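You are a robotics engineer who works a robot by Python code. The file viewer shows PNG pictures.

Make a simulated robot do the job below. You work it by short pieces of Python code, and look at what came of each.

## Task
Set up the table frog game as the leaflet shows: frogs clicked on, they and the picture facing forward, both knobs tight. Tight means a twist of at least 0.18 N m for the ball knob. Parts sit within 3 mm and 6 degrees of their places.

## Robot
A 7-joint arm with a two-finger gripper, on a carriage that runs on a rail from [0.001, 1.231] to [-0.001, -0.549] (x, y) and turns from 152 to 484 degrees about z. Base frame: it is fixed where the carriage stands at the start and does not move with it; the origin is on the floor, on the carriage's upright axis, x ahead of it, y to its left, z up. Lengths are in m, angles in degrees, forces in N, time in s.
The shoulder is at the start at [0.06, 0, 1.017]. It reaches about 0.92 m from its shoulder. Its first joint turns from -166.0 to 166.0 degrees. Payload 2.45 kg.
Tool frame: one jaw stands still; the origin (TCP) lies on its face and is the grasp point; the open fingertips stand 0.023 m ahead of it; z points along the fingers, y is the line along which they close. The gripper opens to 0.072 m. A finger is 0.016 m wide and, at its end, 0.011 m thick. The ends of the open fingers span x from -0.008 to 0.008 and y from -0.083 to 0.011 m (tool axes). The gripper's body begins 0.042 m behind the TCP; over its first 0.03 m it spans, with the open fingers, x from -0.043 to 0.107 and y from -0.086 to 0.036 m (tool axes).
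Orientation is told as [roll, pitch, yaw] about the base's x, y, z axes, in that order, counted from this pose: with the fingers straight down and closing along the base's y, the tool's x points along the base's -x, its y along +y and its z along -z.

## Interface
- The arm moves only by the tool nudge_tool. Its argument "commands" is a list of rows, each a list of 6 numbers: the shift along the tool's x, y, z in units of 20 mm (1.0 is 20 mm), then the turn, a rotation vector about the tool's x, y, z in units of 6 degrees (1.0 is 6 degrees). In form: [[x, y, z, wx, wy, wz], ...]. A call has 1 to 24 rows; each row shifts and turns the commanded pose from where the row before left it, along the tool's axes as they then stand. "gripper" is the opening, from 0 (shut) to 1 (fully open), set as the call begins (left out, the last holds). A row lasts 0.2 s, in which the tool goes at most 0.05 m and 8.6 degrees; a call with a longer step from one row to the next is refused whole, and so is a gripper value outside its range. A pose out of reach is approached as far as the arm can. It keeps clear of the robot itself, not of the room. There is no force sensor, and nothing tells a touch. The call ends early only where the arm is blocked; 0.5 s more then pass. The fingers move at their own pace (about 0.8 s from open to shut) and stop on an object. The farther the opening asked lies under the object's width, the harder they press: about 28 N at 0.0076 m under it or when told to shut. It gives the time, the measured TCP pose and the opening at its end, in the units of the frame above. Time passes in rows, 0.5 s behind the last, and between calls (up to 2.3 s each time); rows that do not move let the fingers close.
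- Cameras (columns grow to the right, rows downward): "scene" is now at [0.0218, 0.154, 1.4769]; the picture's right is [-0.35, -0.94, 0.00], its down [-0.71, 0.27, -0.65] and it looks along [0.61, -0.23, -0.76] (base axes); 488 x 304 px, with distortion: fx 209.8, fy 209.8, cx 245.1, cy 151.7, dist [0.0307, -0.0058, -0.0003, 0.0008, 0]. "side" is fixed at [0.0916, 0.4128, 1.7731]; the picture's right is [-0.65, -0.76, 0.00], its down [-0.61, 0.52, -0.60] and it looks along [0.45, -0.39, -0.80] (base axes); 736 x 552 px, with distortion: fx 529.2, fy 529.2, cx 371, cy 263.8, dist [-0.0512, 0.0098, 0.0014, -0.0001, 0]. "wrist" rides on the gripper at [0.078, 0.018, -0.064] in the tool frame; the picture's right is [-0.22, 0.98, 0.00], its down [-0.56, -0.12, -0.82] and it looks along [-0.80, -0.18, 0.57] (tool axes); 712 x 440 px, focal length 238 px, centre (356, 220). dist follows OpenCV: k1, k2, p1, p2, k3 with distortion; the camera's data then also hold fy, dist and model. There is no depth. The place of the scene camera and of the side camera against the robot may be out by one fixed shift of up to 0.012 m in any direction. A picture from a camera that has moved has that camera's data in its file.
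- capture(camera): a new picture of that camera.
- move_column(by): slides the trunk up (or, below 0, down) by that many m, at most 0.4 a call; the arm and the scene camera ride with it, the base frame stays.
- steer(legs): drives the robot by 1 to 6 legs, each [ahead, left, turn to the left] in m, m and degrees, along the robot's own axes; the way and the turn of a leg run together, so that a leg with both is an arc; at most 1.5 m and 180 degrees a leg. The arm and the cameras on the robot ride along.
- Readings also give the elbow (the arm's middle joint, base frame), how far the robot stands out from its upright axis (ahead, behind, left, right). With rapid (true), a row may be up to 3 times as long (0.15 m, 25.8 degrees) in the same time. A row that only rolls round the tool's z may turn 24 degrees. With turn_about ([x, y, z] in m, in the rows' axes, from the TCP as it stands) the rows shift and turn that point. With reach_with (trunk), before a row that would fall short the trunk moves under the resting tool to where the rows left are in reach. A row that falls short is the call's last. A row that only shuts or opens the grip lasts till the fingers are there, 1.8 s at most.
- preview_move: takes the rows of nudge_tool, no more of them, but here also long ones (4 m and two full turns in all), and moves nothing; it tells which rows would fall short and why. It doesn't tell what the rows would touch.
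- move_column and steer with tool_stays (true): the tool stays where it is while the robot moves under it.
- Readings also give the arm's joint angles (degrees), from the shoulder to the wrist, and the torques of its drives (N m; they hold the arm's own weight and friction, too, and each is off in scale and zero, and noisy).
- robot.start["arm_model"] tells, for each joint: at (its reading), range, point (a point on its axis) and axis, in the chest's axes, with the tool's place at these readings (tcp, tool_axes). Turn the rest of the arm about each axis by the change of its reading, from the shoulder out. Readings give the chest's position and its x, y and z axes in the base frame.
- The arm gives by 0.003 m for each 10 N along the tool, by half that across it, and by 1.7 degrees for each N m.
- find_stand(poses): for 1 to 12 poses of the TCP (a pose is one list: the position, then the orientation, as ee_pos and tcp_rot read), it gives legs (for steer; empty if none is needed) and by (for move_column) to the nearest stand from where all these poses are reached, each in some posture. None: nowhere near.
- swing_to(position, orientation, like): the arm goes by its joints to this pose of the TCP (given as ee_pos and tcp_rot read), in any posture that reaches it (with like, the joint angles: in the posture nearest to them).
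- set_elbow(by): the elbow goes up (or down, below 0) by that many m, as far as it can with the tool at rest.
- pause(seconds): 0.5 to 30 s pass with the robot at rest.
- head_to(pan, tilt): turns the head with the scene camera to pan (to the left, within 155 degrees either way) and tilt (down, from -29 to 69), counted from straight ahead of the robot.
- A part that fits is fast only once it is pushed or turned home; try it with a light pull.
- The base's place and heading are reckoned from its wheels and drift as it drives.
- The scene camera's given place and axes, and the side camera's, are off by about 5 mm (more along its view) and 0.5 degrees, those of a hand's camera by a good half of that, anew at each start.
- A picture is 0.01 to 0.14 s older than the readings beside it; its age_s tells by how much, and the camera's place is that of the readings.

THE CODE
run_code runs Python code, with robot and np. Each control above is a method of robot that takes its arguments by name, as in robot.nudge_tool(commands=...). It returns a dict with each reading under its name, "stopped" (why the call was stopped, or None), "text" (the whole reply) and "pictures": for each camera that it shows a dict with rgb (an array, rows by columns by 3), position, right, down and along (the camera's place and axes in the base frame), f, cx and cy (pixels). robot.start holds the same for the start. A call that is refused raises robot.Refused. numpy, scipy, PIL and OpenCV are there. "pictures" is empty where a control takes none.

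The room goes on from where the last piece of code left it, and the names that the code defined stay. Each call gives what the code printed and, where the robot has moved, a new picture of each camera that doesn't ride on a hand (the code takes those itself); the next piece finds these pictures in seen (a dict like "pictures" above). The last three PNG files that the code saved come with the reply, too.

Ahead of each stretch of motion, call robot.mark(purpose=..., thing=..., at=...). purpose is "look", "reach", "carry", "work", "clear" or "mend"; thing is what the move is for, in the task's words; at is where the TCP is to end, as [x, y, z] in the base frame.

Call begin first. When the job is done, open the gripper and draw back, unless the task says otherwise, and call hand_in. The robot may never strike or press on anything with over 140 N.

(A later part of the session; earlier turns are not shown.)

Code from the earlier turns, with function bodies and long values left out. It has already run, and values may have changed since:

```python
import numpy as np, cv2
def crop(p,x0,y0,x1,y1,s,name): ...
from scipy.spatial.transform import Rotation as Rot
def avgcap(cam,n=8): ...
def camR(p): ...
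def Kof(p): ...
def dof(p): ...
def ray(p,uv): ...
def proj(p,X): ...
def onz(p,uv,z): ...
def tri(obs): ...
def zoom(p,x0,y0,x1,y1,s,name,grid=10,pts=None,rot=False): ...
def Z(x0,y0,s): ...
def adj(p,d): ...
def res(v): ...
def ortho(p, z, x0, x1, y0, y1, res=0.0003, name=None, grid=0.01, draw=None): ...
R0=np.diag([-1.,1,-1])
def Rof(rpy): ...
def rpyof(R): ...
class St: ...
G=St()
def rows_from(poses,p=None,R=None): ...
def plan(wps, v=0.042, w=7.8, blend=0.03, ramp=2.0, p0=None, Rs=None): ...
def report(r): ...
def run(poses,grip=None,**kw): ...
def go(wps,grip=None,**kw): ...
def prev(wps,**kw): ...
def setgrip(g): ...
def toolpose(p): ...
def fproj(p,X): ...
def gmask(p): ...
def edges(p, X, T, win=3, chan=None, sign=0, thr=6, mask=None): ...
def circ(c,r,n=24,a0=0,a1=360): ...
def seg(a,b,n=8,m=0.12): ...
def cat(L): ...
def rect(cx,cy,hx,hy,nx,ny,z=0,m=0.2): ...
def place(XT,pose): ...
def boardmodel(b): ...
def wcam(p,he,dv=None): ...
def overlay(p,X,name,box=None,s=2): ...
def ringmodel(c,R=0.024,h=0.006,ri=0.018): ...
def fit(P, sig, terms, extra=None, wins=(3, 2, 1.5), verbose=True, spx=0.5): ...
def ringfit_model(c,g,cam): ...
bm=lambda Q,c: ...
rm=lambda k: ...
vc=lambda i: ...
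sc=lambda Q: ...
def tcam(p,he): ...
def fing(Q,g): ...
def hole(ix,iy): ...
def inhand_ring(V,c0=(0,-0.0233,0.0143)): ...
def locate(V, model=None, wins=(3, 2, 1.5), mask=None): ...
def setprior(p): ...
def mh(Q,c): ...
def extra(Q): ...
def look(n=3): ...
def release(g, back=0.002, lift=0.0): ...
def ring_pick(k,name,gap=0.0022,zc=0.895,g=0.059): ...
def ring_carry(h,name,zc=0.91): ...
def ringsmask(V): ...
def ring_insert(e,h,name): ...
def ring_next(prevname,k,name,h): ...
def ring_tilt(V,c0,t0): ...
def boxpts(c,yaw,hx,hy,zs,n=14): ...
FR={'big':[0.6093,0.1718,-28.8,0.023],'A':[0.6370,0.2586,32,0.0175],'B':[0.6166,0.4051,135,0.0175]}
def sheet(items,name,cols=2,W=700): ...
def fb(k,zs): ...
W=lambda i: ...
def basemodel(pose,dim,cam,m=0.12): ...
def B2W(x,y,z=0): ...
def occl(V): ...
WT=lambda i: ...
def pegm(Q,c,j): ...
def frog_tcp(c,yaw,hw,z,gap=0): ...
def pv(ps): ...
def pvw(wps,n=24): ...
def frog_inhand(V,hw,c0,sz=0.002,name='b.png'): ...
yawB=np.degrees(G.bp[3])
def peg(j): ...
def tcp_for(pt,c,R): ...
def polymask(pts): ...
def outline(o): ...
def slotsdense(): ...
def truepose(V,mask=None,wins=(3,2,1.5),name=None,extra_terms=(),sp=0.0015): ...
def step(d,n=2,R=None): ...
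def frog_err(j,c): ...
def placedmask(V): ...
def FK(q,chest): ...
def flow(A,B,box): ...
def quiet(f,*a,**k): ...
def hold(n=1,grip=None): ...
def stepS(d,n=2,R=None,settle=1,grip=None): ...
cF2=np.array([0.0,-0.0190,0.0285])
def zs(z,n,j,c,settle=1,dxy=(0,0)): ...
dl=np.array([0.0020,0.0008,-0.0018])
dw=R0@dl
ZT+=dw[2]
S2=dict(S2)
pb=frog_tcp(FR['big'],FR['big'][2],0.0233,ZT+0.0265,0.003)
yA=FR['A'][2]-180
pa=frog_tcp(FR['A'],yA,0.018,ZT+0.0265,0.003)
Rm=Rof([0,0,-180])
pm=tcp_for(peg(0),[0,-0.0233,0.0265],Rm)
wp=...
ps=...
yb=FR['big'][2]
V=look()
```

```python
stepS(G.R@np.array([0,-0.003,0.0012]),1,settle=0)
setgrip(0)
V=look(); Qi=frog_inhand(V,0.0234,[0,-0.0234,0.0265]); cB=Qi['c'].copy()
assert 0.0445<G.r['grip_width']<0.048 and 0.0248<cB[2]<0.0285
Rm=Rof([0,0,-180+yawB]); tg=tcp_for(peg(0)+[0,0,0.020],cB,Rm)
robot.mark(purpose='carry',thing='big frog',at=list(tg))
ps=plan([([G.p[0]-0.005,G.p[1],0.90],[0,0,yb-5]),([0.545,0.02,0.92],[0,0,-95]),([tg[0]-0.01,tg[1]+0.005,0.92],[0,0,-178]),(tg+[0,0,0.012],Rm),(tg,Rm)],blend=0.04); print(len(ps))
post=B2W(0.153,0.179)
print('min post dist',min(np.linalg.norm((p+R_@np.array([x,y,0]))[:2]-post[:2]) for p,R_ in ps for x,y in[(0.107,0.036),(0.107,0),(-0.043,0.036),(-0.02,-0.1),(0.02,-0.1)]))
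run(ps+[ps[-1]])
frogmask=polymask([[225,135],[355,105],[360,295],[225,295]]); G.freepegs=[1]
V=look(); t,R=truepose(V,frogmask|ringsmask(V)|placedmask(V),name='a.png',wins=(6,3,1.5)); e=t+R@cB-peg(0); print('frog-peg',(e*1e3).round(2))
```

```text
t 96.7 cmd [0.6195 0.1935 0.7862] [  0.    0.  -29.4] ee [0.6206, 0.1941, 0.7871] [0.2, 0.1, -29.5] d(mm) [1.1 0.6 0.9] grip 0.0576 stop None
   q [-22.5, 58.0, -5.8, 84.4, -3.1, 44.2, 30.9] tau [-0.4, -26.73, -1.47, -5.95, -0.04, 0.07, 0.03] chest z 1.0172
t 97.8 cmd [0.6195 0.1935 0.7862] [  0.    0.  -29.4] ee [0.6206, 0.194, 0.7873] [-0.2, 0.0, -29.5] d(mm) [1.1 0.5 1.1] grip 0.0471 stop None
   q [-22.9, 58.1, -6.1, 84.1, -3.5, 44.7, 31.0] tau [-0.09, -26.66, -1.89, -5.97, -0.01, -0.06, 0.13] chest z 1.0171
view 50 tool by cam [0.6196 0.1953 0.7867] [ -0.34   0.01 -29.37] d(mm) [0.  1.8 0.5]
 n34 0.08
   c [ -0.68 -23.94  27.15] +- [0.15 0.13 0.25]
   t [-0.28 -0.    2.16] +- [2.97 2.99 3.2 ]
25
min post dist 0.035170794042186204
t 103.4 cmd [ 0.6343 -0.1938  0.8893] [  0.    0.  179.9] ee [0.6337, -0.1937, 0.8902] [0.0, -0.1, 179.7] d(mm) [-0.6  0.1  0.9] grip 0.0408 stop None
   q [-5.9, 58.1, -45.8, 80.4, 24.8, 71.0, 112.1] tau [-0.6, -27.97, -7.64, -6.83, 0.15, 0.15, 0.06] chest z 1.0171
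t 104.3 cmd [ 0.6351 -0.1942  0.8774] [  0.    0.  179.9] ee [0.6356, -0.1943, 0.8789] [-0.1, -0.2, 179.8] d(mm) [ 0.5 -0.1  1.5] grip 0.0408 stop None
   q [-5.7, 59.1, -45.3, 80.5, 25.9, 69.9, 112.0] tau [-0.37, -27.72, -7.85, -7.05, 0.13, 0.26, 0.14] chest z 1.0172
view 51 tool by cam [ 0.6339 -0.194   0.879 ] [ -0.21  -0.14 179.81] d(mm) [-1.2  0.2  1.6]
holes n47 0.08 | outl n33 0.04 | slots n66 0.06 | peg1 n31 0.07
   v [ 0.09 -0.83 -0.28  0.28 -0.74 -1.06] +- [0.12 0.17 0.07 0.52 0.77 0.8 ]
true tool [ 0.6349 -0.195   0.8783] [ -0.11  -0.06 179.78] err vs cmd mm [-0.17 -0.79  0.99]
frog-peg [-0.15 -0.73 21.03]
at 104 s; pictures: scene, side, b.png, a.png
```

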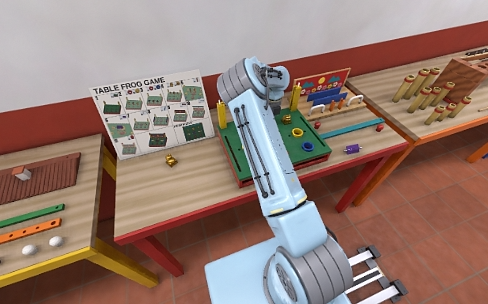

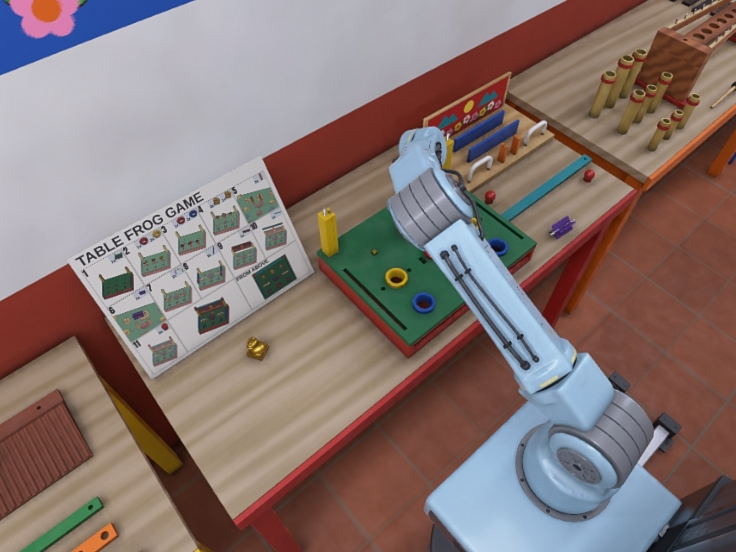

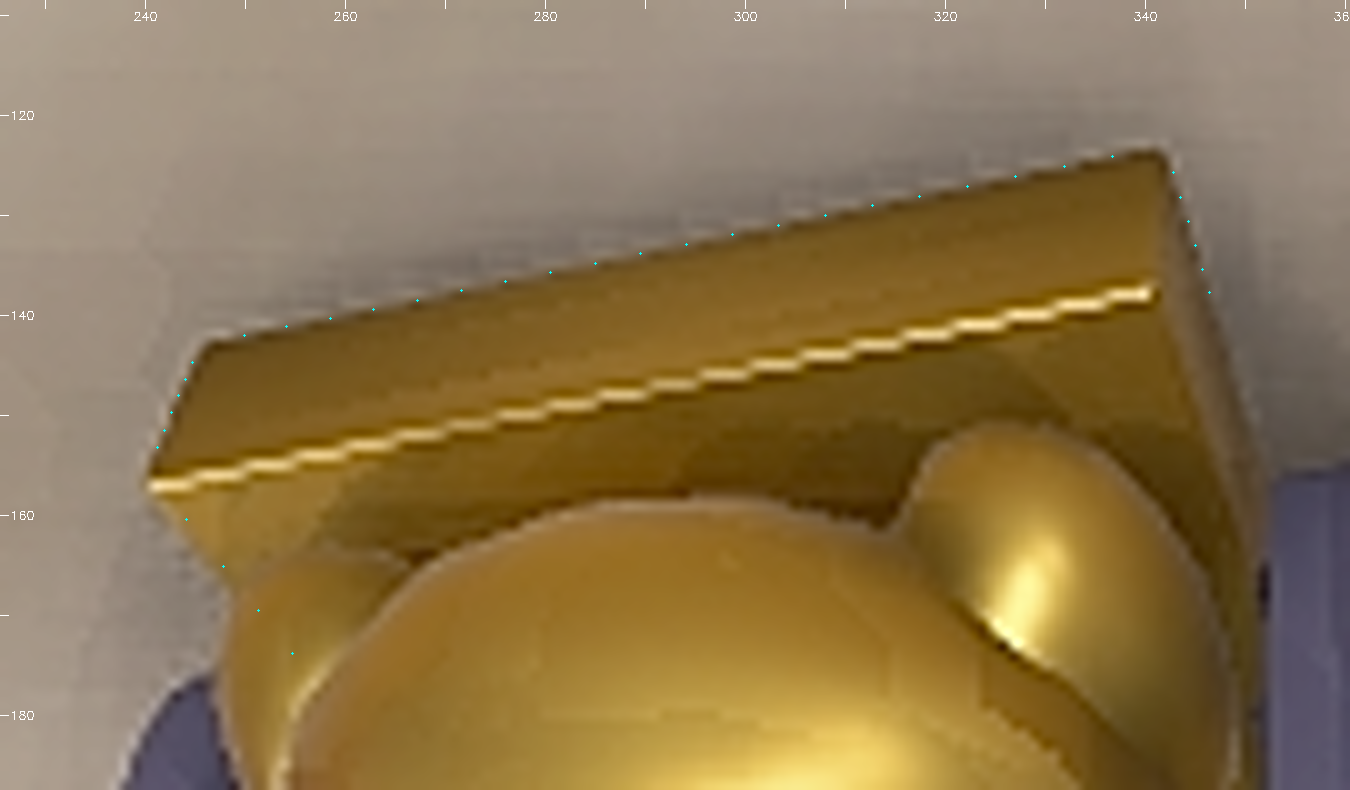

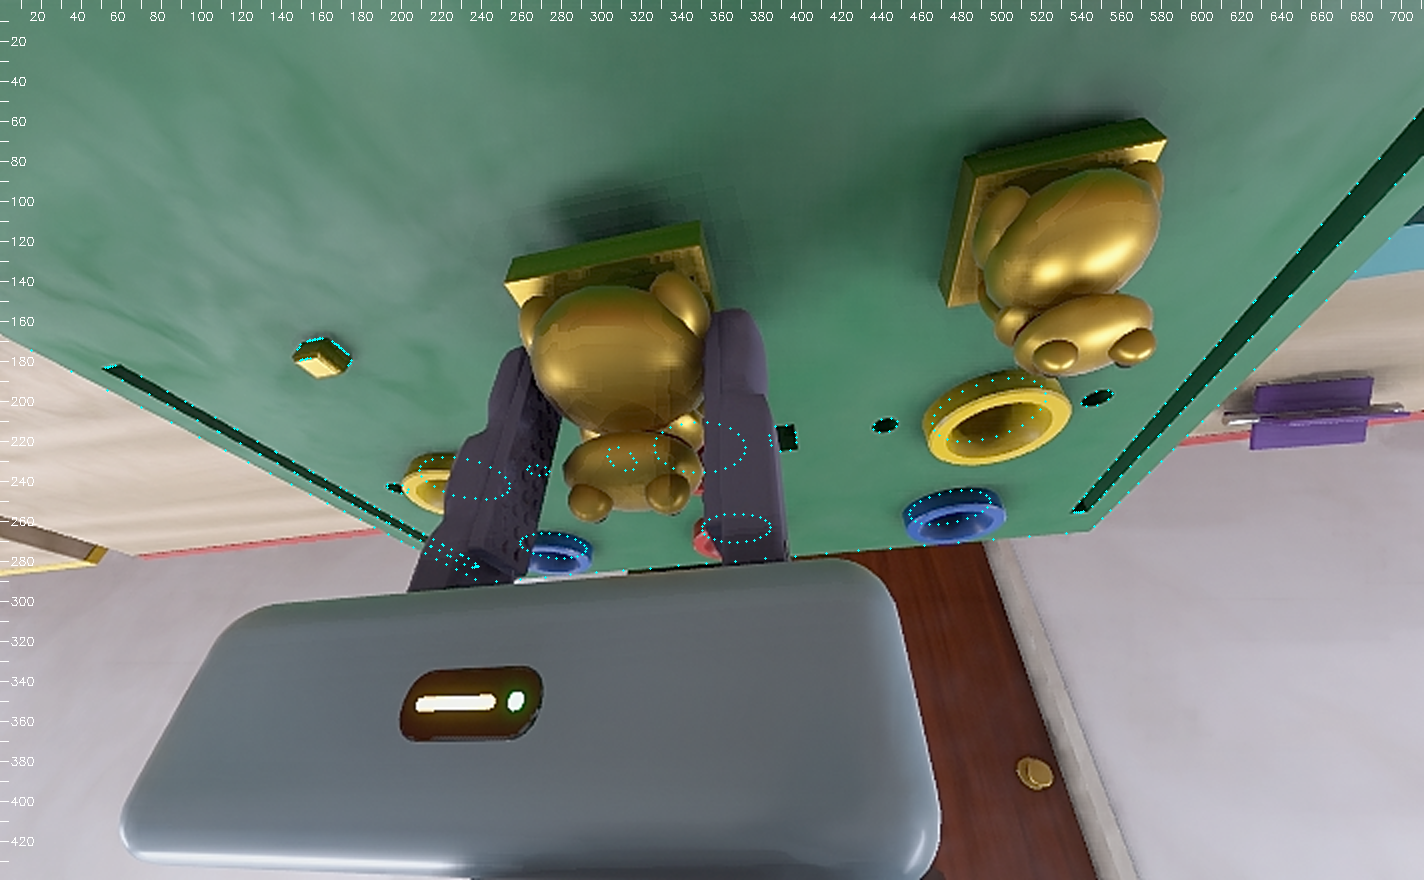

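```python
V=G.views[-1]
im=dict(V); zoom(np.clip((V['rgb']/255.)**0.7*255,0,255).astype(np.uint8),235,90,385,275,8,'a.png')
zoom(np.clip((G.views[50]['rgb']/255.)**0.7*255,0,255).astype(np.uint8),225,105,375,290,8,'b.png')
```

```text
at 104 s; pictures: a.png, b.png
```

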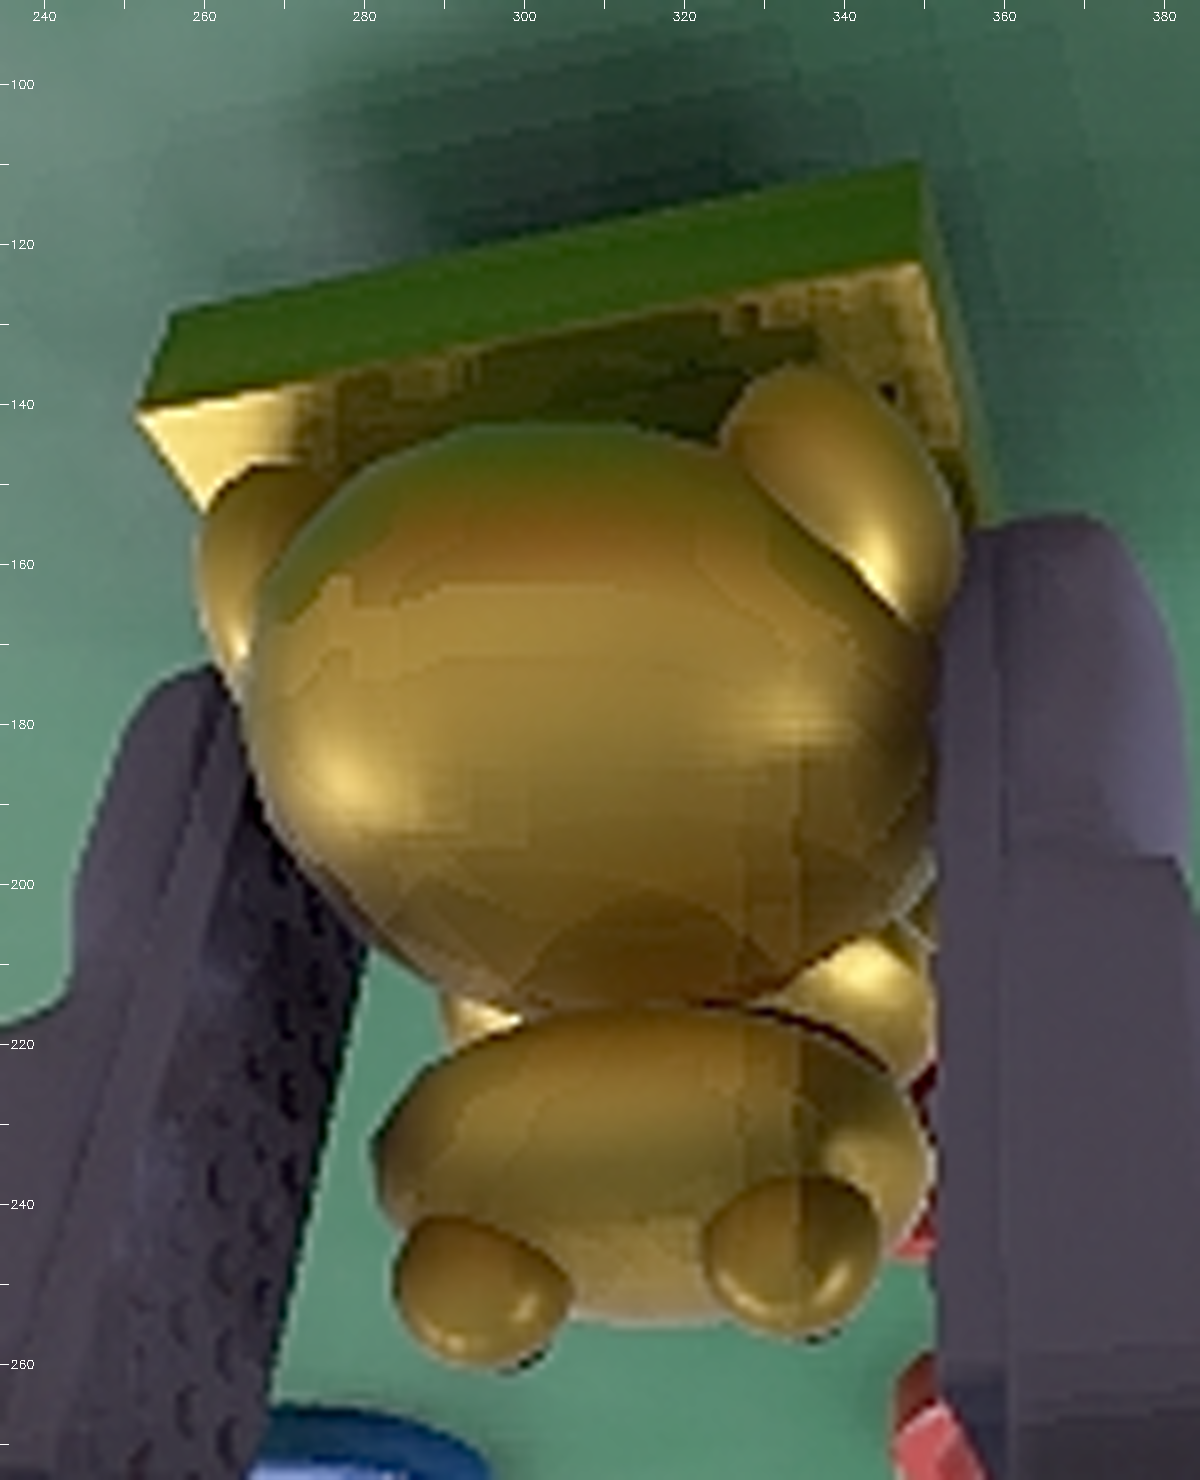

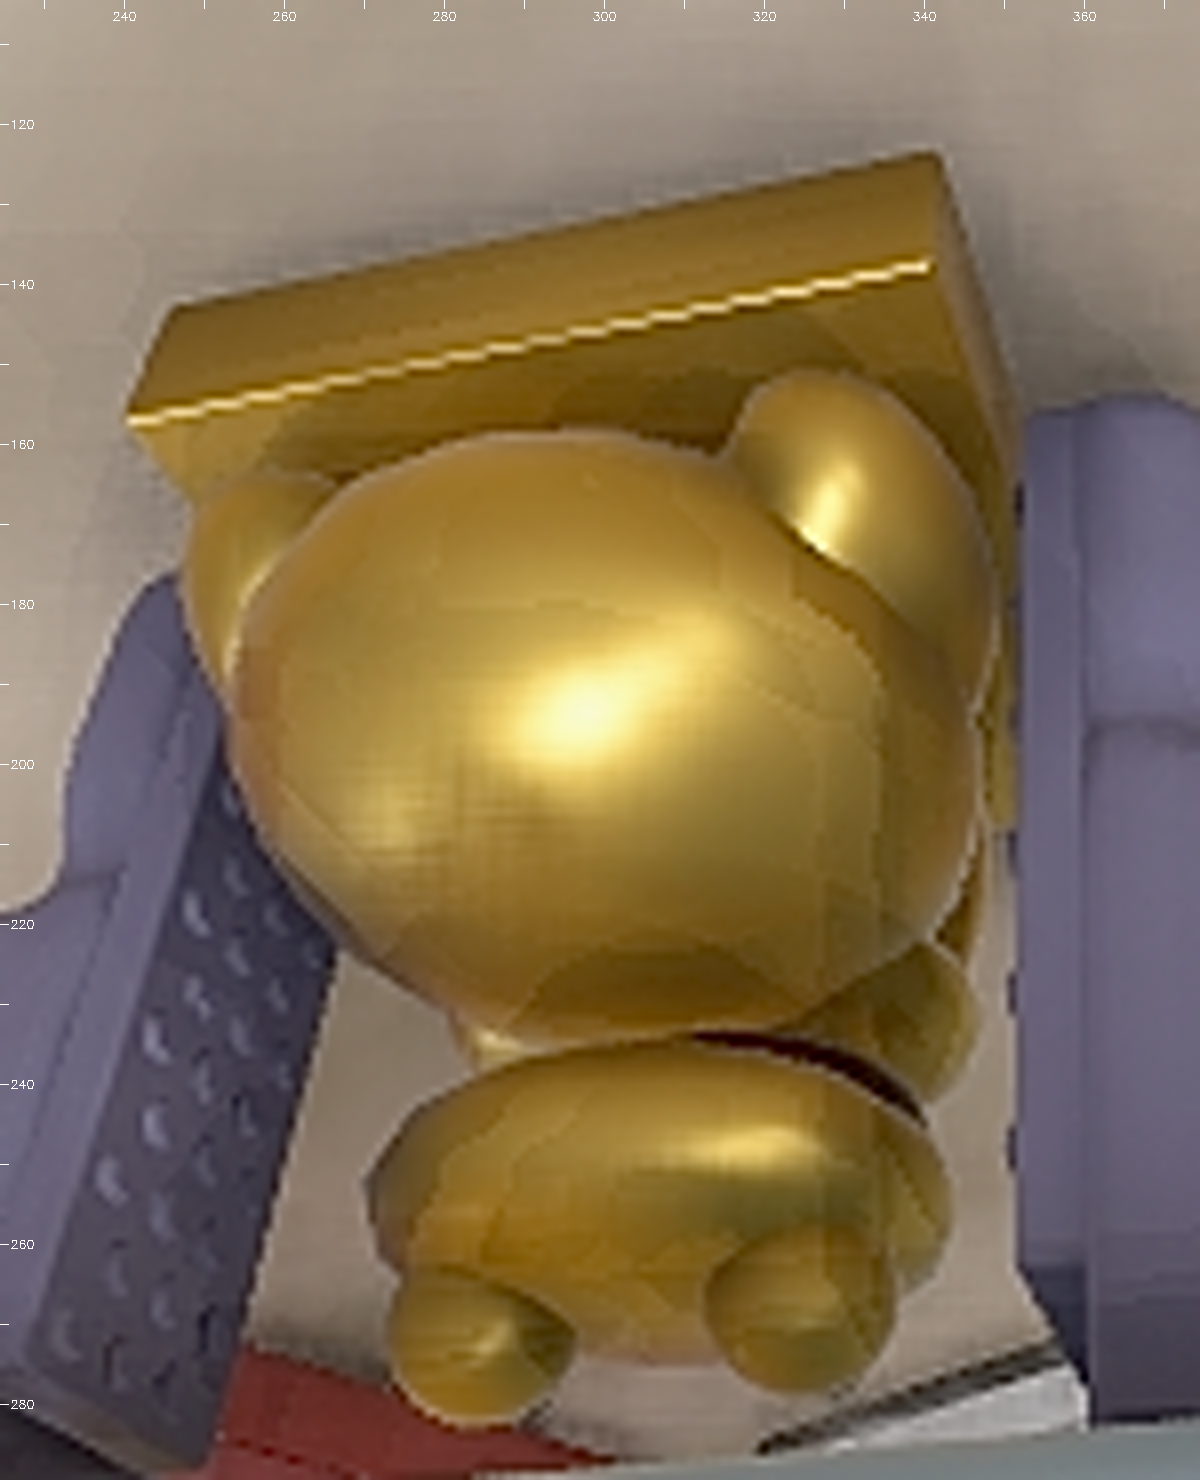

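```python
f=FR['big']; Rb=Rof([0,0,f[2]]); ob=np.array([f[0],f[1],ZT])   # frog frame = tool-like axes at pick
def camin(c,o,R):
    q=dict(c); q['position']=R.T@(c['position']-o)
    for k in('right','down','along'): q[k]=R.T@c[k]
    return q
c50=camin(tcam(G.views[50],G.he),cB,np.eye(3)); c21=camin(W(21),ob,Rb)
za=Z(225,105,8); zb=Z(235,90,8)
E=[tri([(c50,za(478,1343)),(c21,(447.7,246.7))]),tri([(c50,za(798,1305)),(c21,(485.5,253.5))])]; print(E)
EY=np.array([e_[0] for e_ in E])
def frog_pose(V,hw,c0,eyes=None,name='b.png',t0=(0,0,0),hz=0.009):
    def m(Q,c):
        X,T=cat([seg([hw,-hw,0],[hw,hw,0],20,0.05),seg([hw,-hw,0],[hw,-hw,-hz],6,0.15),seg([hw,hw,0],[hw-0.018,hw,0],10,0.1),seg([hw,-hw,-hz],[hw-0.007,-hw,-hz],5,0.2),seg([hw,-hw,-hz+0.0003],[hw,hw,-hz+0.0003],14,0.05)])
        Rr=Rot.from_rotvec(Q['t']).as_matrix(); return X@Rr.T+Q['c'],T@Rr.T
    cam=tcam(V,G.he)
    ex=(lambda Q:((fproj(cam,EY@Rot.from_rotvec(Q['t']).as_matrix().T+Q['c'])-eyes)/0.3).ravel()) if eyes is not None else None
    Q=fit({'c':c0,'t':t0},{'c':(c0,0.005),'t':(t0,0.1)},[(lambda Q:cam,m,{})],wins=(5,3,1.5),spx=0.3,extra=ex)
    overlay(cam,np.vstack([m(Q,0)[0],EY@Rot.from_rotvec(Q['t']).as_matrix().T+Q['c']]),name,'auto'); return Q
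Q0=frog_pose(G.views[50],0.0234,cB,np.array([za(478,1343),za(798,1305)]),'a.png')
Q1=frog_pose(V,0.0234,[0.003,-0.020,0.032],np.array([zb(481,1292),zb(793,1256)]))
```

```text
[(array([-0.00789811, -0.00988726, -0.05232505]), [array([-0.1, -0.7]), array([0. , 0.7])]), (array([-0.00753887,  0.00875407, -0.05254373]), [array([0.1, 0.3]), array([-0. , -0.3])])]
 n47 0.10
   c [ -0.57 -23.9   27.09] +- [0.11 0.1  0.15]
   t [-1.03  6.28  1.22] +- [5.59 9.52 3.92]
 n51 0.20
   c [ -0.23 -20.97  37.74] +- [0.1  0.11 0.18]
   t [-8.17 59.37 10.13] +- [4.94 7.59 4.22]
at 104 s; pictures: a.png, b.png
```

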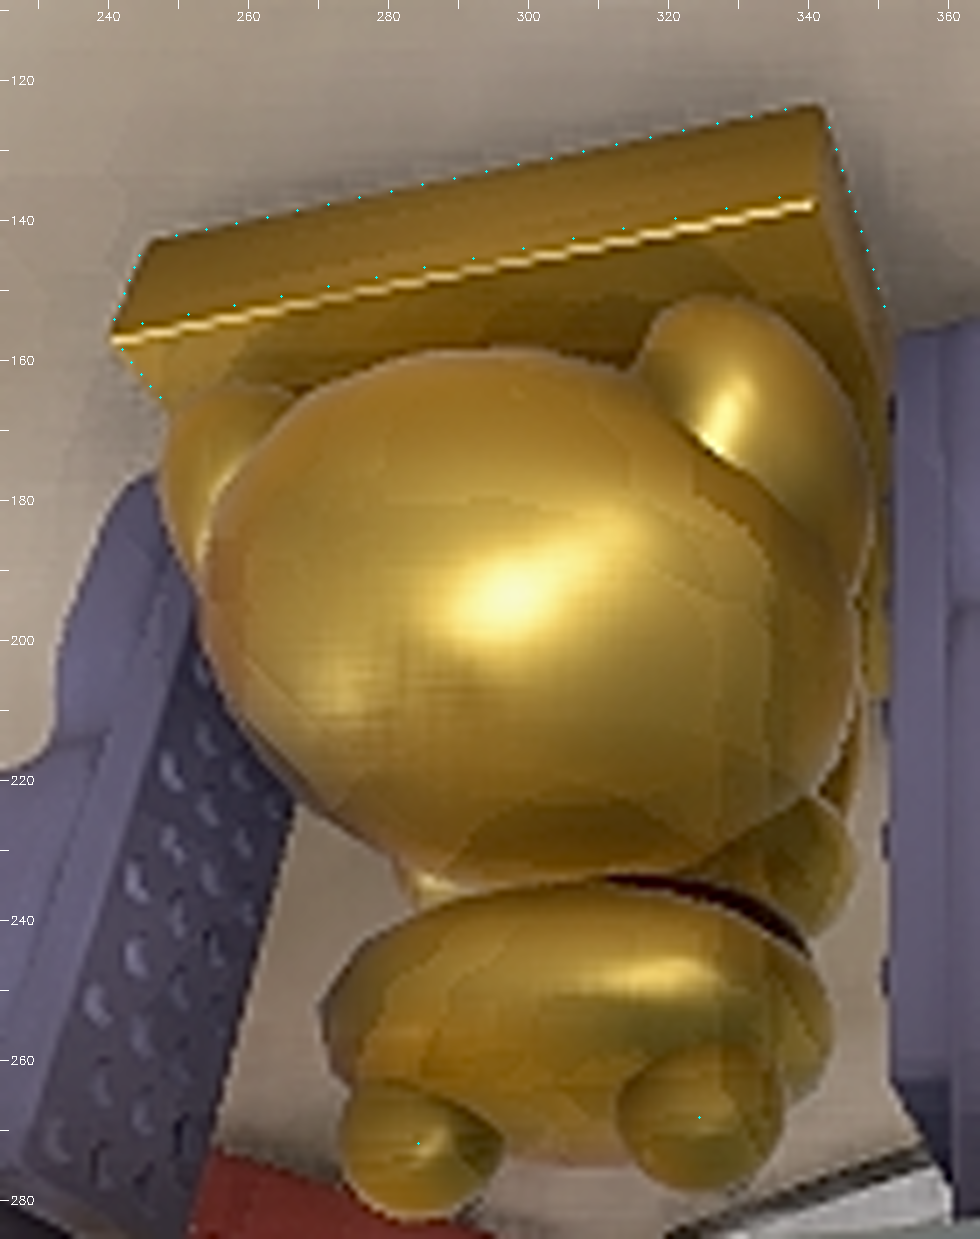

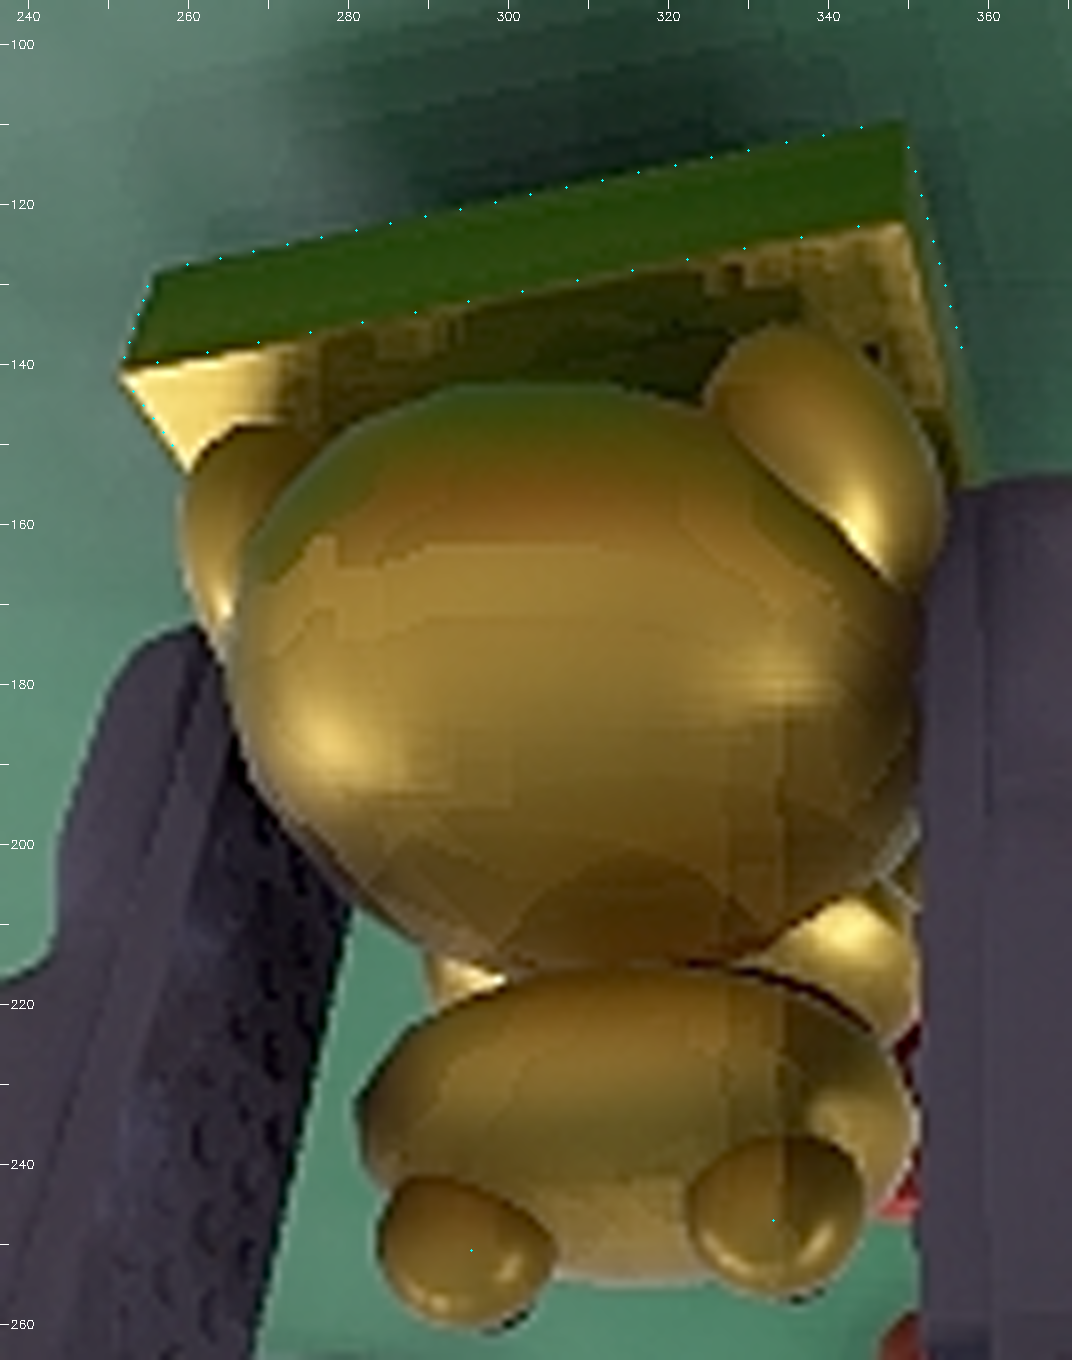

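```python
cB=Q1['c'].copy(); tB=Q1['t']-Q0['t']; RfB=Rot.from_rotvec(tB).as_matrix()
def aim(t,R,c,Rf,target,Rwant):
    # new commanded pose that puts the held part's point c on target with rotation Rwant, given the true pose (t,R)
    Rt=Rwant@Rf.T; tt=np.array(target)-Rt@c
    return G.p+(tt-t), (Rt@R.T)@G.R
p1,R1=aim(t,R,cB,RfB,peg(0)+[0,0,0.0100],Rm); print(p1-G.p,rpyof(R1))
stepS(p1-G.p,3,R1)
def big_state(eyes=None):
    global cB,t,R,Q1
    V=look(); t,R=truepose(V,frogmask|ringsmask(V)|placedmask(V)); sh_=flow(G.views[51],V,(275,150,345,262)); print('shift px',sh_)
    Q1=frog_pose(V,0.0234,Q1['c'],np.array([zb(481,1292),zb(793,1256)])+flow(G.views[51],V,(278,225,350,265)),t0=Q1['t']); cB=Q1['c'].copy()
    e=t+R@cB-peg(0); print('frog-peg',(e*1e3).round(2),'frog rpy',rpyof(R@Rot.from_rotvec(Q1['t']-Q0['t']).as_matrix()).round(2)); return e
e=big_state()
```

```text
[ 0.00191605  0.00349676 -0.00062087] [  -0.31985318   -2.97832606 -179.45008002]
t 105.3 cmd [ 0.637  -0.1907  0.8767] [  -0.3   -3.  -179.5] ee [0.6373, -0.1902, 0.8787] [-0.3, -3.1, -179.6] d(mm) [0.3 0.5 2. ] grip 0.0408 stop None
   q [-5.6, 60.4, -45.5, 77.6, 22.2, 74.3, 112.6] tau [-0.51, -28.49, -7.37, -6.09, 0.18, 0.09, 0.03] chest z 1.0172
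view 52 tool by cam [ 0.6367 -0.1907  0.8785] [  -0.33   -3.06 -179.7 ] d(mm) [-0.3  0.   1.8]
holes n48 0.05 | outl n26 0.04 | slots n63 0.07 | peg1 n31 0.06
   v [ 0.12 -0.86 -0.63  0.03  0.19 -1.9 ] +- [0.13 0.17 0.09 0.52 0.8  0.86]
true tool [ 0.6371 -0.1913  0.8776] [  -0.32   -3.05 -179.68] err vs cmd mm [ 0.12 -0.64  0.85]
shift px [-0.02 -0.1 ]
 n45 0.19
   c [ -0.67 -21.56  38.46] +- [0.12 0.15 0.19]
   t [-0.08 56.23 15.25] +- [5.74 8.54 4.85]
frog-peg [-0.16  0.67  9.13] frog rpy [ -0.35  -0.19 179.5 ]
at 105 s; pictures: scene, side, b.png
```

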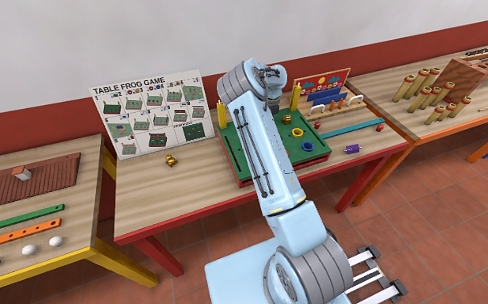

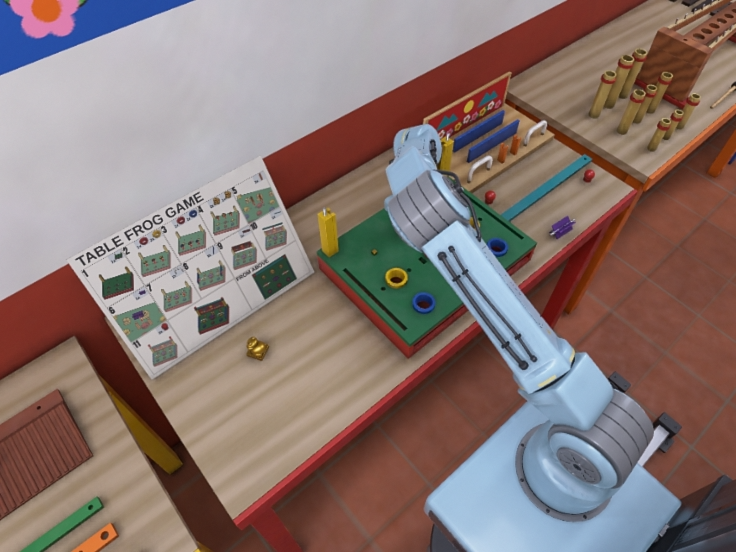

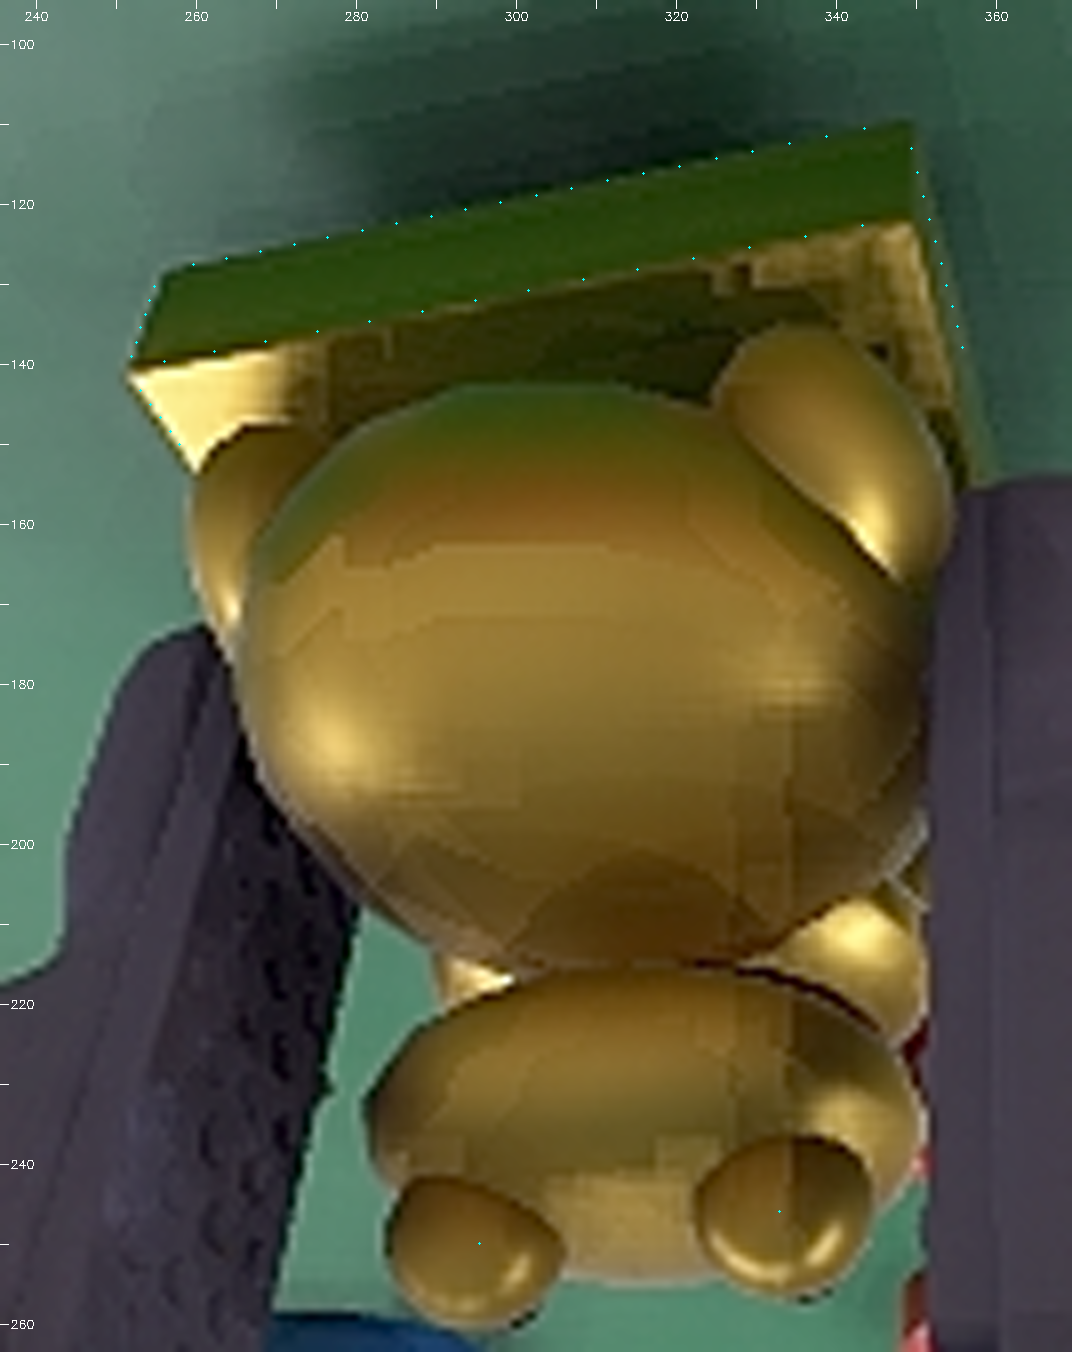

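```python
robot.mark(purpose='work',thing='big frog',at=list(G.p-[0,0,0.0098]))
cB=np.array([-0.0003,-0.0210,0.0378]); cB0=cB.copy()
stepS([0,-0.0001,-0.0062],4)
e=big_state()
```

```text
t 106.4 cmd [ 0.637  -0.1908  0.8705] [  -0.3   -3.  -179.5] ee [0.637, -0.19, 0.8712] [-0.3, -3.3, -179.6] d(mm) [0.  0.8 0.7] grip 0.0408 stop None
   q [-5.5, 60.9, -45.3, 77.7, 22.7, 73.7, 112.6] tau [-0.75, -28.31, -7.73, -6.51, 0.17, 0.21, 0.1] chest z 1.0171
view 53 tool by cam [ 0.6356 -0.1902  0.8729] [  -0.5    -3.16 -179.45] d(mm) [-1.4  0.6  2.4]
holes n46 0.08 | outl n25 0.03 | slots n57 0.06 | peg1 n31 0.12
   v [ 0.62 -0.77 -0.09 -0.63 -0.78 -2.31] +- [0.13 0.18 0.09 0.51 0.86 0.9 ]
true tool [ 0.6371 -0.191   0.8716] [  -0.33   -3.09 -179.63] err vs cmd mm [ 0.07 -0.22  1.11]
shift px [-0.09  0.08]
 n46 0.19
   c [ -0.5  -21.24  38.01] +- [0.12 0.15 0.18]
   t [-6.19 53.52  9.34] +- [5.21 7.51 4.53]
frog-peg [-0.05  0.68  3.64] frog rpy [ -0.02  -0.38 179.9 ]
at 106 s; pictures: scene, side, b.png
```

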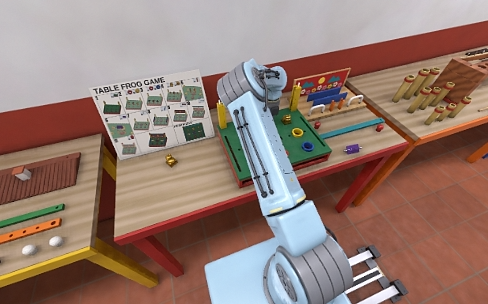

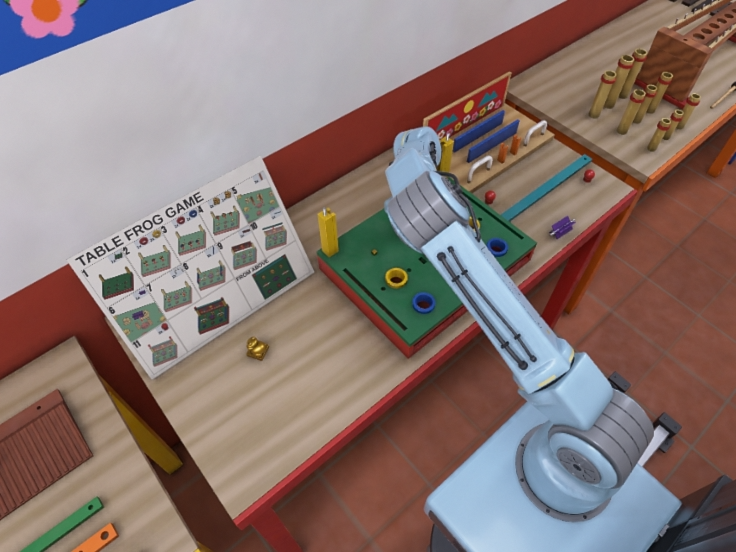

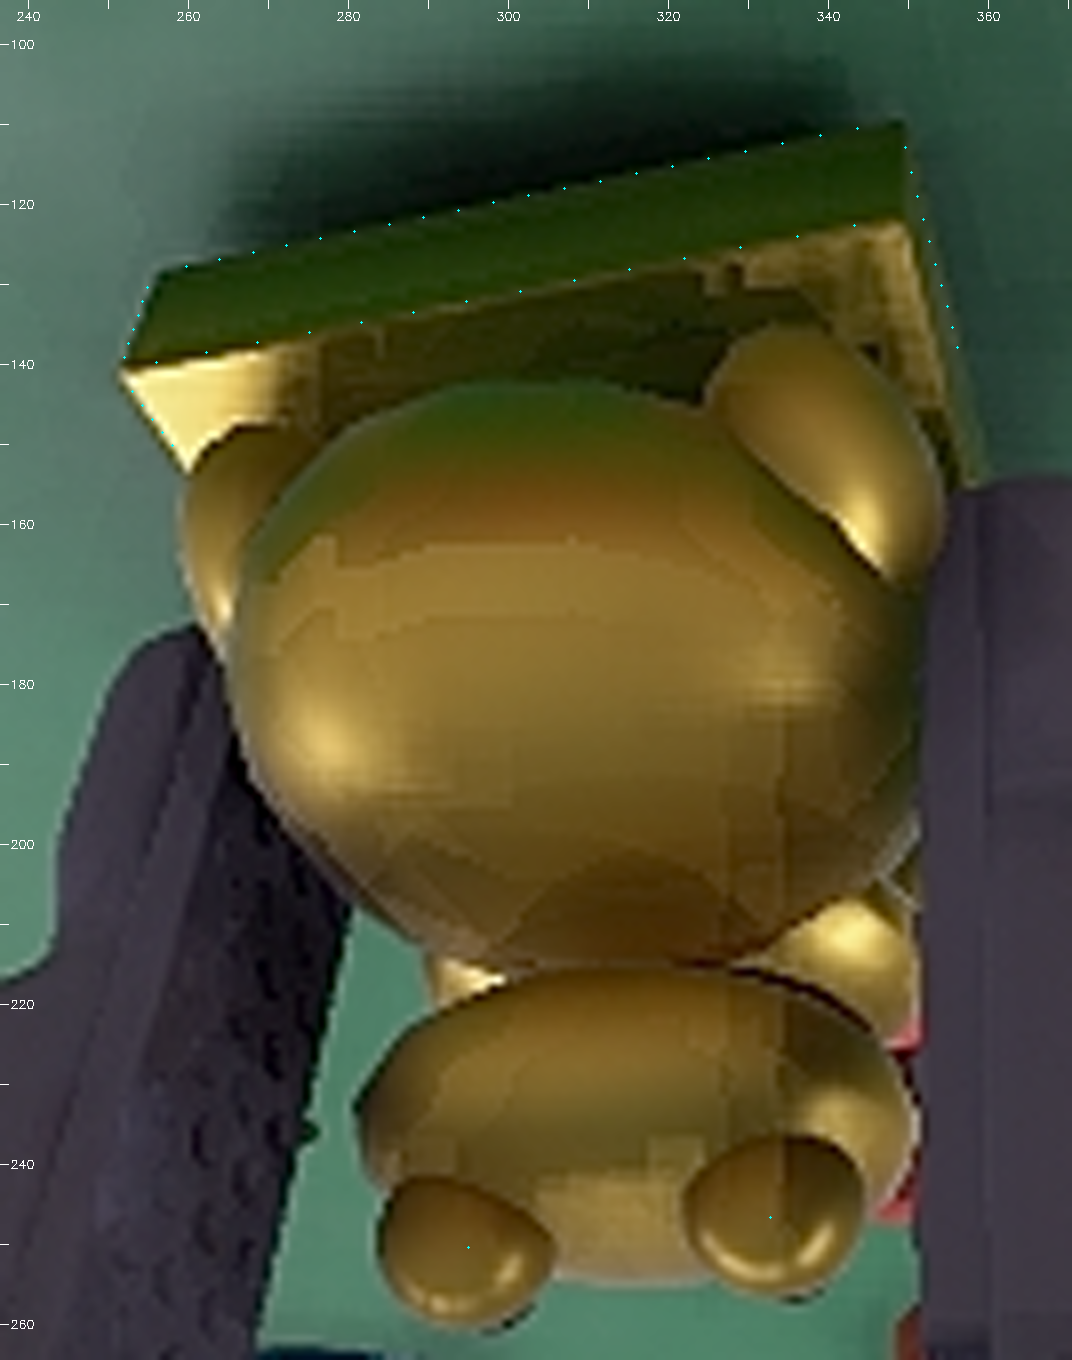

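```python
stepS([0,-0.0002,-0.0038-0.0085],5)
e=big_state(); zt=t[2]
if e[2]<0.0009:
    stepS([0,0,zt+0.0012-G.p[2]],5,settle=2); e=big_state()
```

```text
t 107.8 cmd [ 0.637  -0.191   0.8582] [  -0.3   -3.  -179.5] ee [0.6358, -0.1907, 0.8675] [-0.6, -2.9, -179.5] d(mm) [-1.2  0.3  9.3] grip 0.0408 stop None
   q [-5.2, 61.2, -44.9, 78.0, 23.6, 72.9, 112.3] tau [-0.77, -19.47, -3.71, -4.49, 0.8, -0.5, 0.09] chest z 1.0162
view 54 tool by cam [ 0.6345 -0.19    0.8667] [  -0.63   -2.72 -179.34] d(mm) [-2.5  1.   8.5]
holes n41 0.08 | outl n22 0.04 | slots n52 0.06 | peg1 n31 0.14
   v [ 0.24 -0.74  1.47  2.08 -0.72 -1.26] +- [0.13 0.18 0.12 0.53 1.03 0.98]
true tool [ 0.6358 -0.1912  0.8668] [  -0.62   -2.84 -179.5 ] err vs cmd mm [-1.22 -0.23  8.56]
shift px [-0.21  0.42]
 n43 0.27
   c [  0.11 -21.05  37.44] +- [0.14 0.15 0.18]
   t [-6.65 63.31 15.5 ] +- [5.37 7.91 5.05]
frog-peg [-0.59  0.46 -0.58] frog rpy [ -0.28   0.43 179.66]
t 109.3 cmd [ 0.637 -0.191  0.868] [  -0.3   -3.  -179.5] ee [0.6358, -0.1907, 0.8675] [-0.7, -3.1, -179.4] d(mm) [-1.2  0.3 -0.5] grip 0.0408 stop None
   q [-5.3, 61.1, -45.0, 78.1, 23.3, 73.1, 112.3] tau [-0.77, -30.14, -8.64, -7.96, 0.35, -0.12, 0.19] chest z 1.0171
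view 55 tool by cam [ 0.6348 -0.1905  0.8662] [  -0.62   -3.04 -179.43] d(mm) [-2.2  0.5 -1.7]
holes n42 0.06 | outl n23 0.03 | slots n54 0.06 | peg1 n31 0.08
   v [ 0.17 -0.48 -0.25  1.47 -0.31 -0.96] +- [0.13 0.18 0.12 0.52 1.02 0.96]
true tool [ 0.6358 -0.1912  0.8668] [  -0.61   -3.01 -179.48] err vs cmd mm [-1.18 -0.17 -1.15]
shift px [-0.02  0.58]
 n42 0.32
   c [  0.05 -21.2   37.55] +- [0.16 0.17 0.18]
   t [-1.55 66.08 22.13] +- [5.97 8.15 5.98]
frog-peg [-0.73  0.68 -0.62] frog rpy [ -0.55   0.4  179.29]
at 109 s; pictures: scene, side, b.png
```

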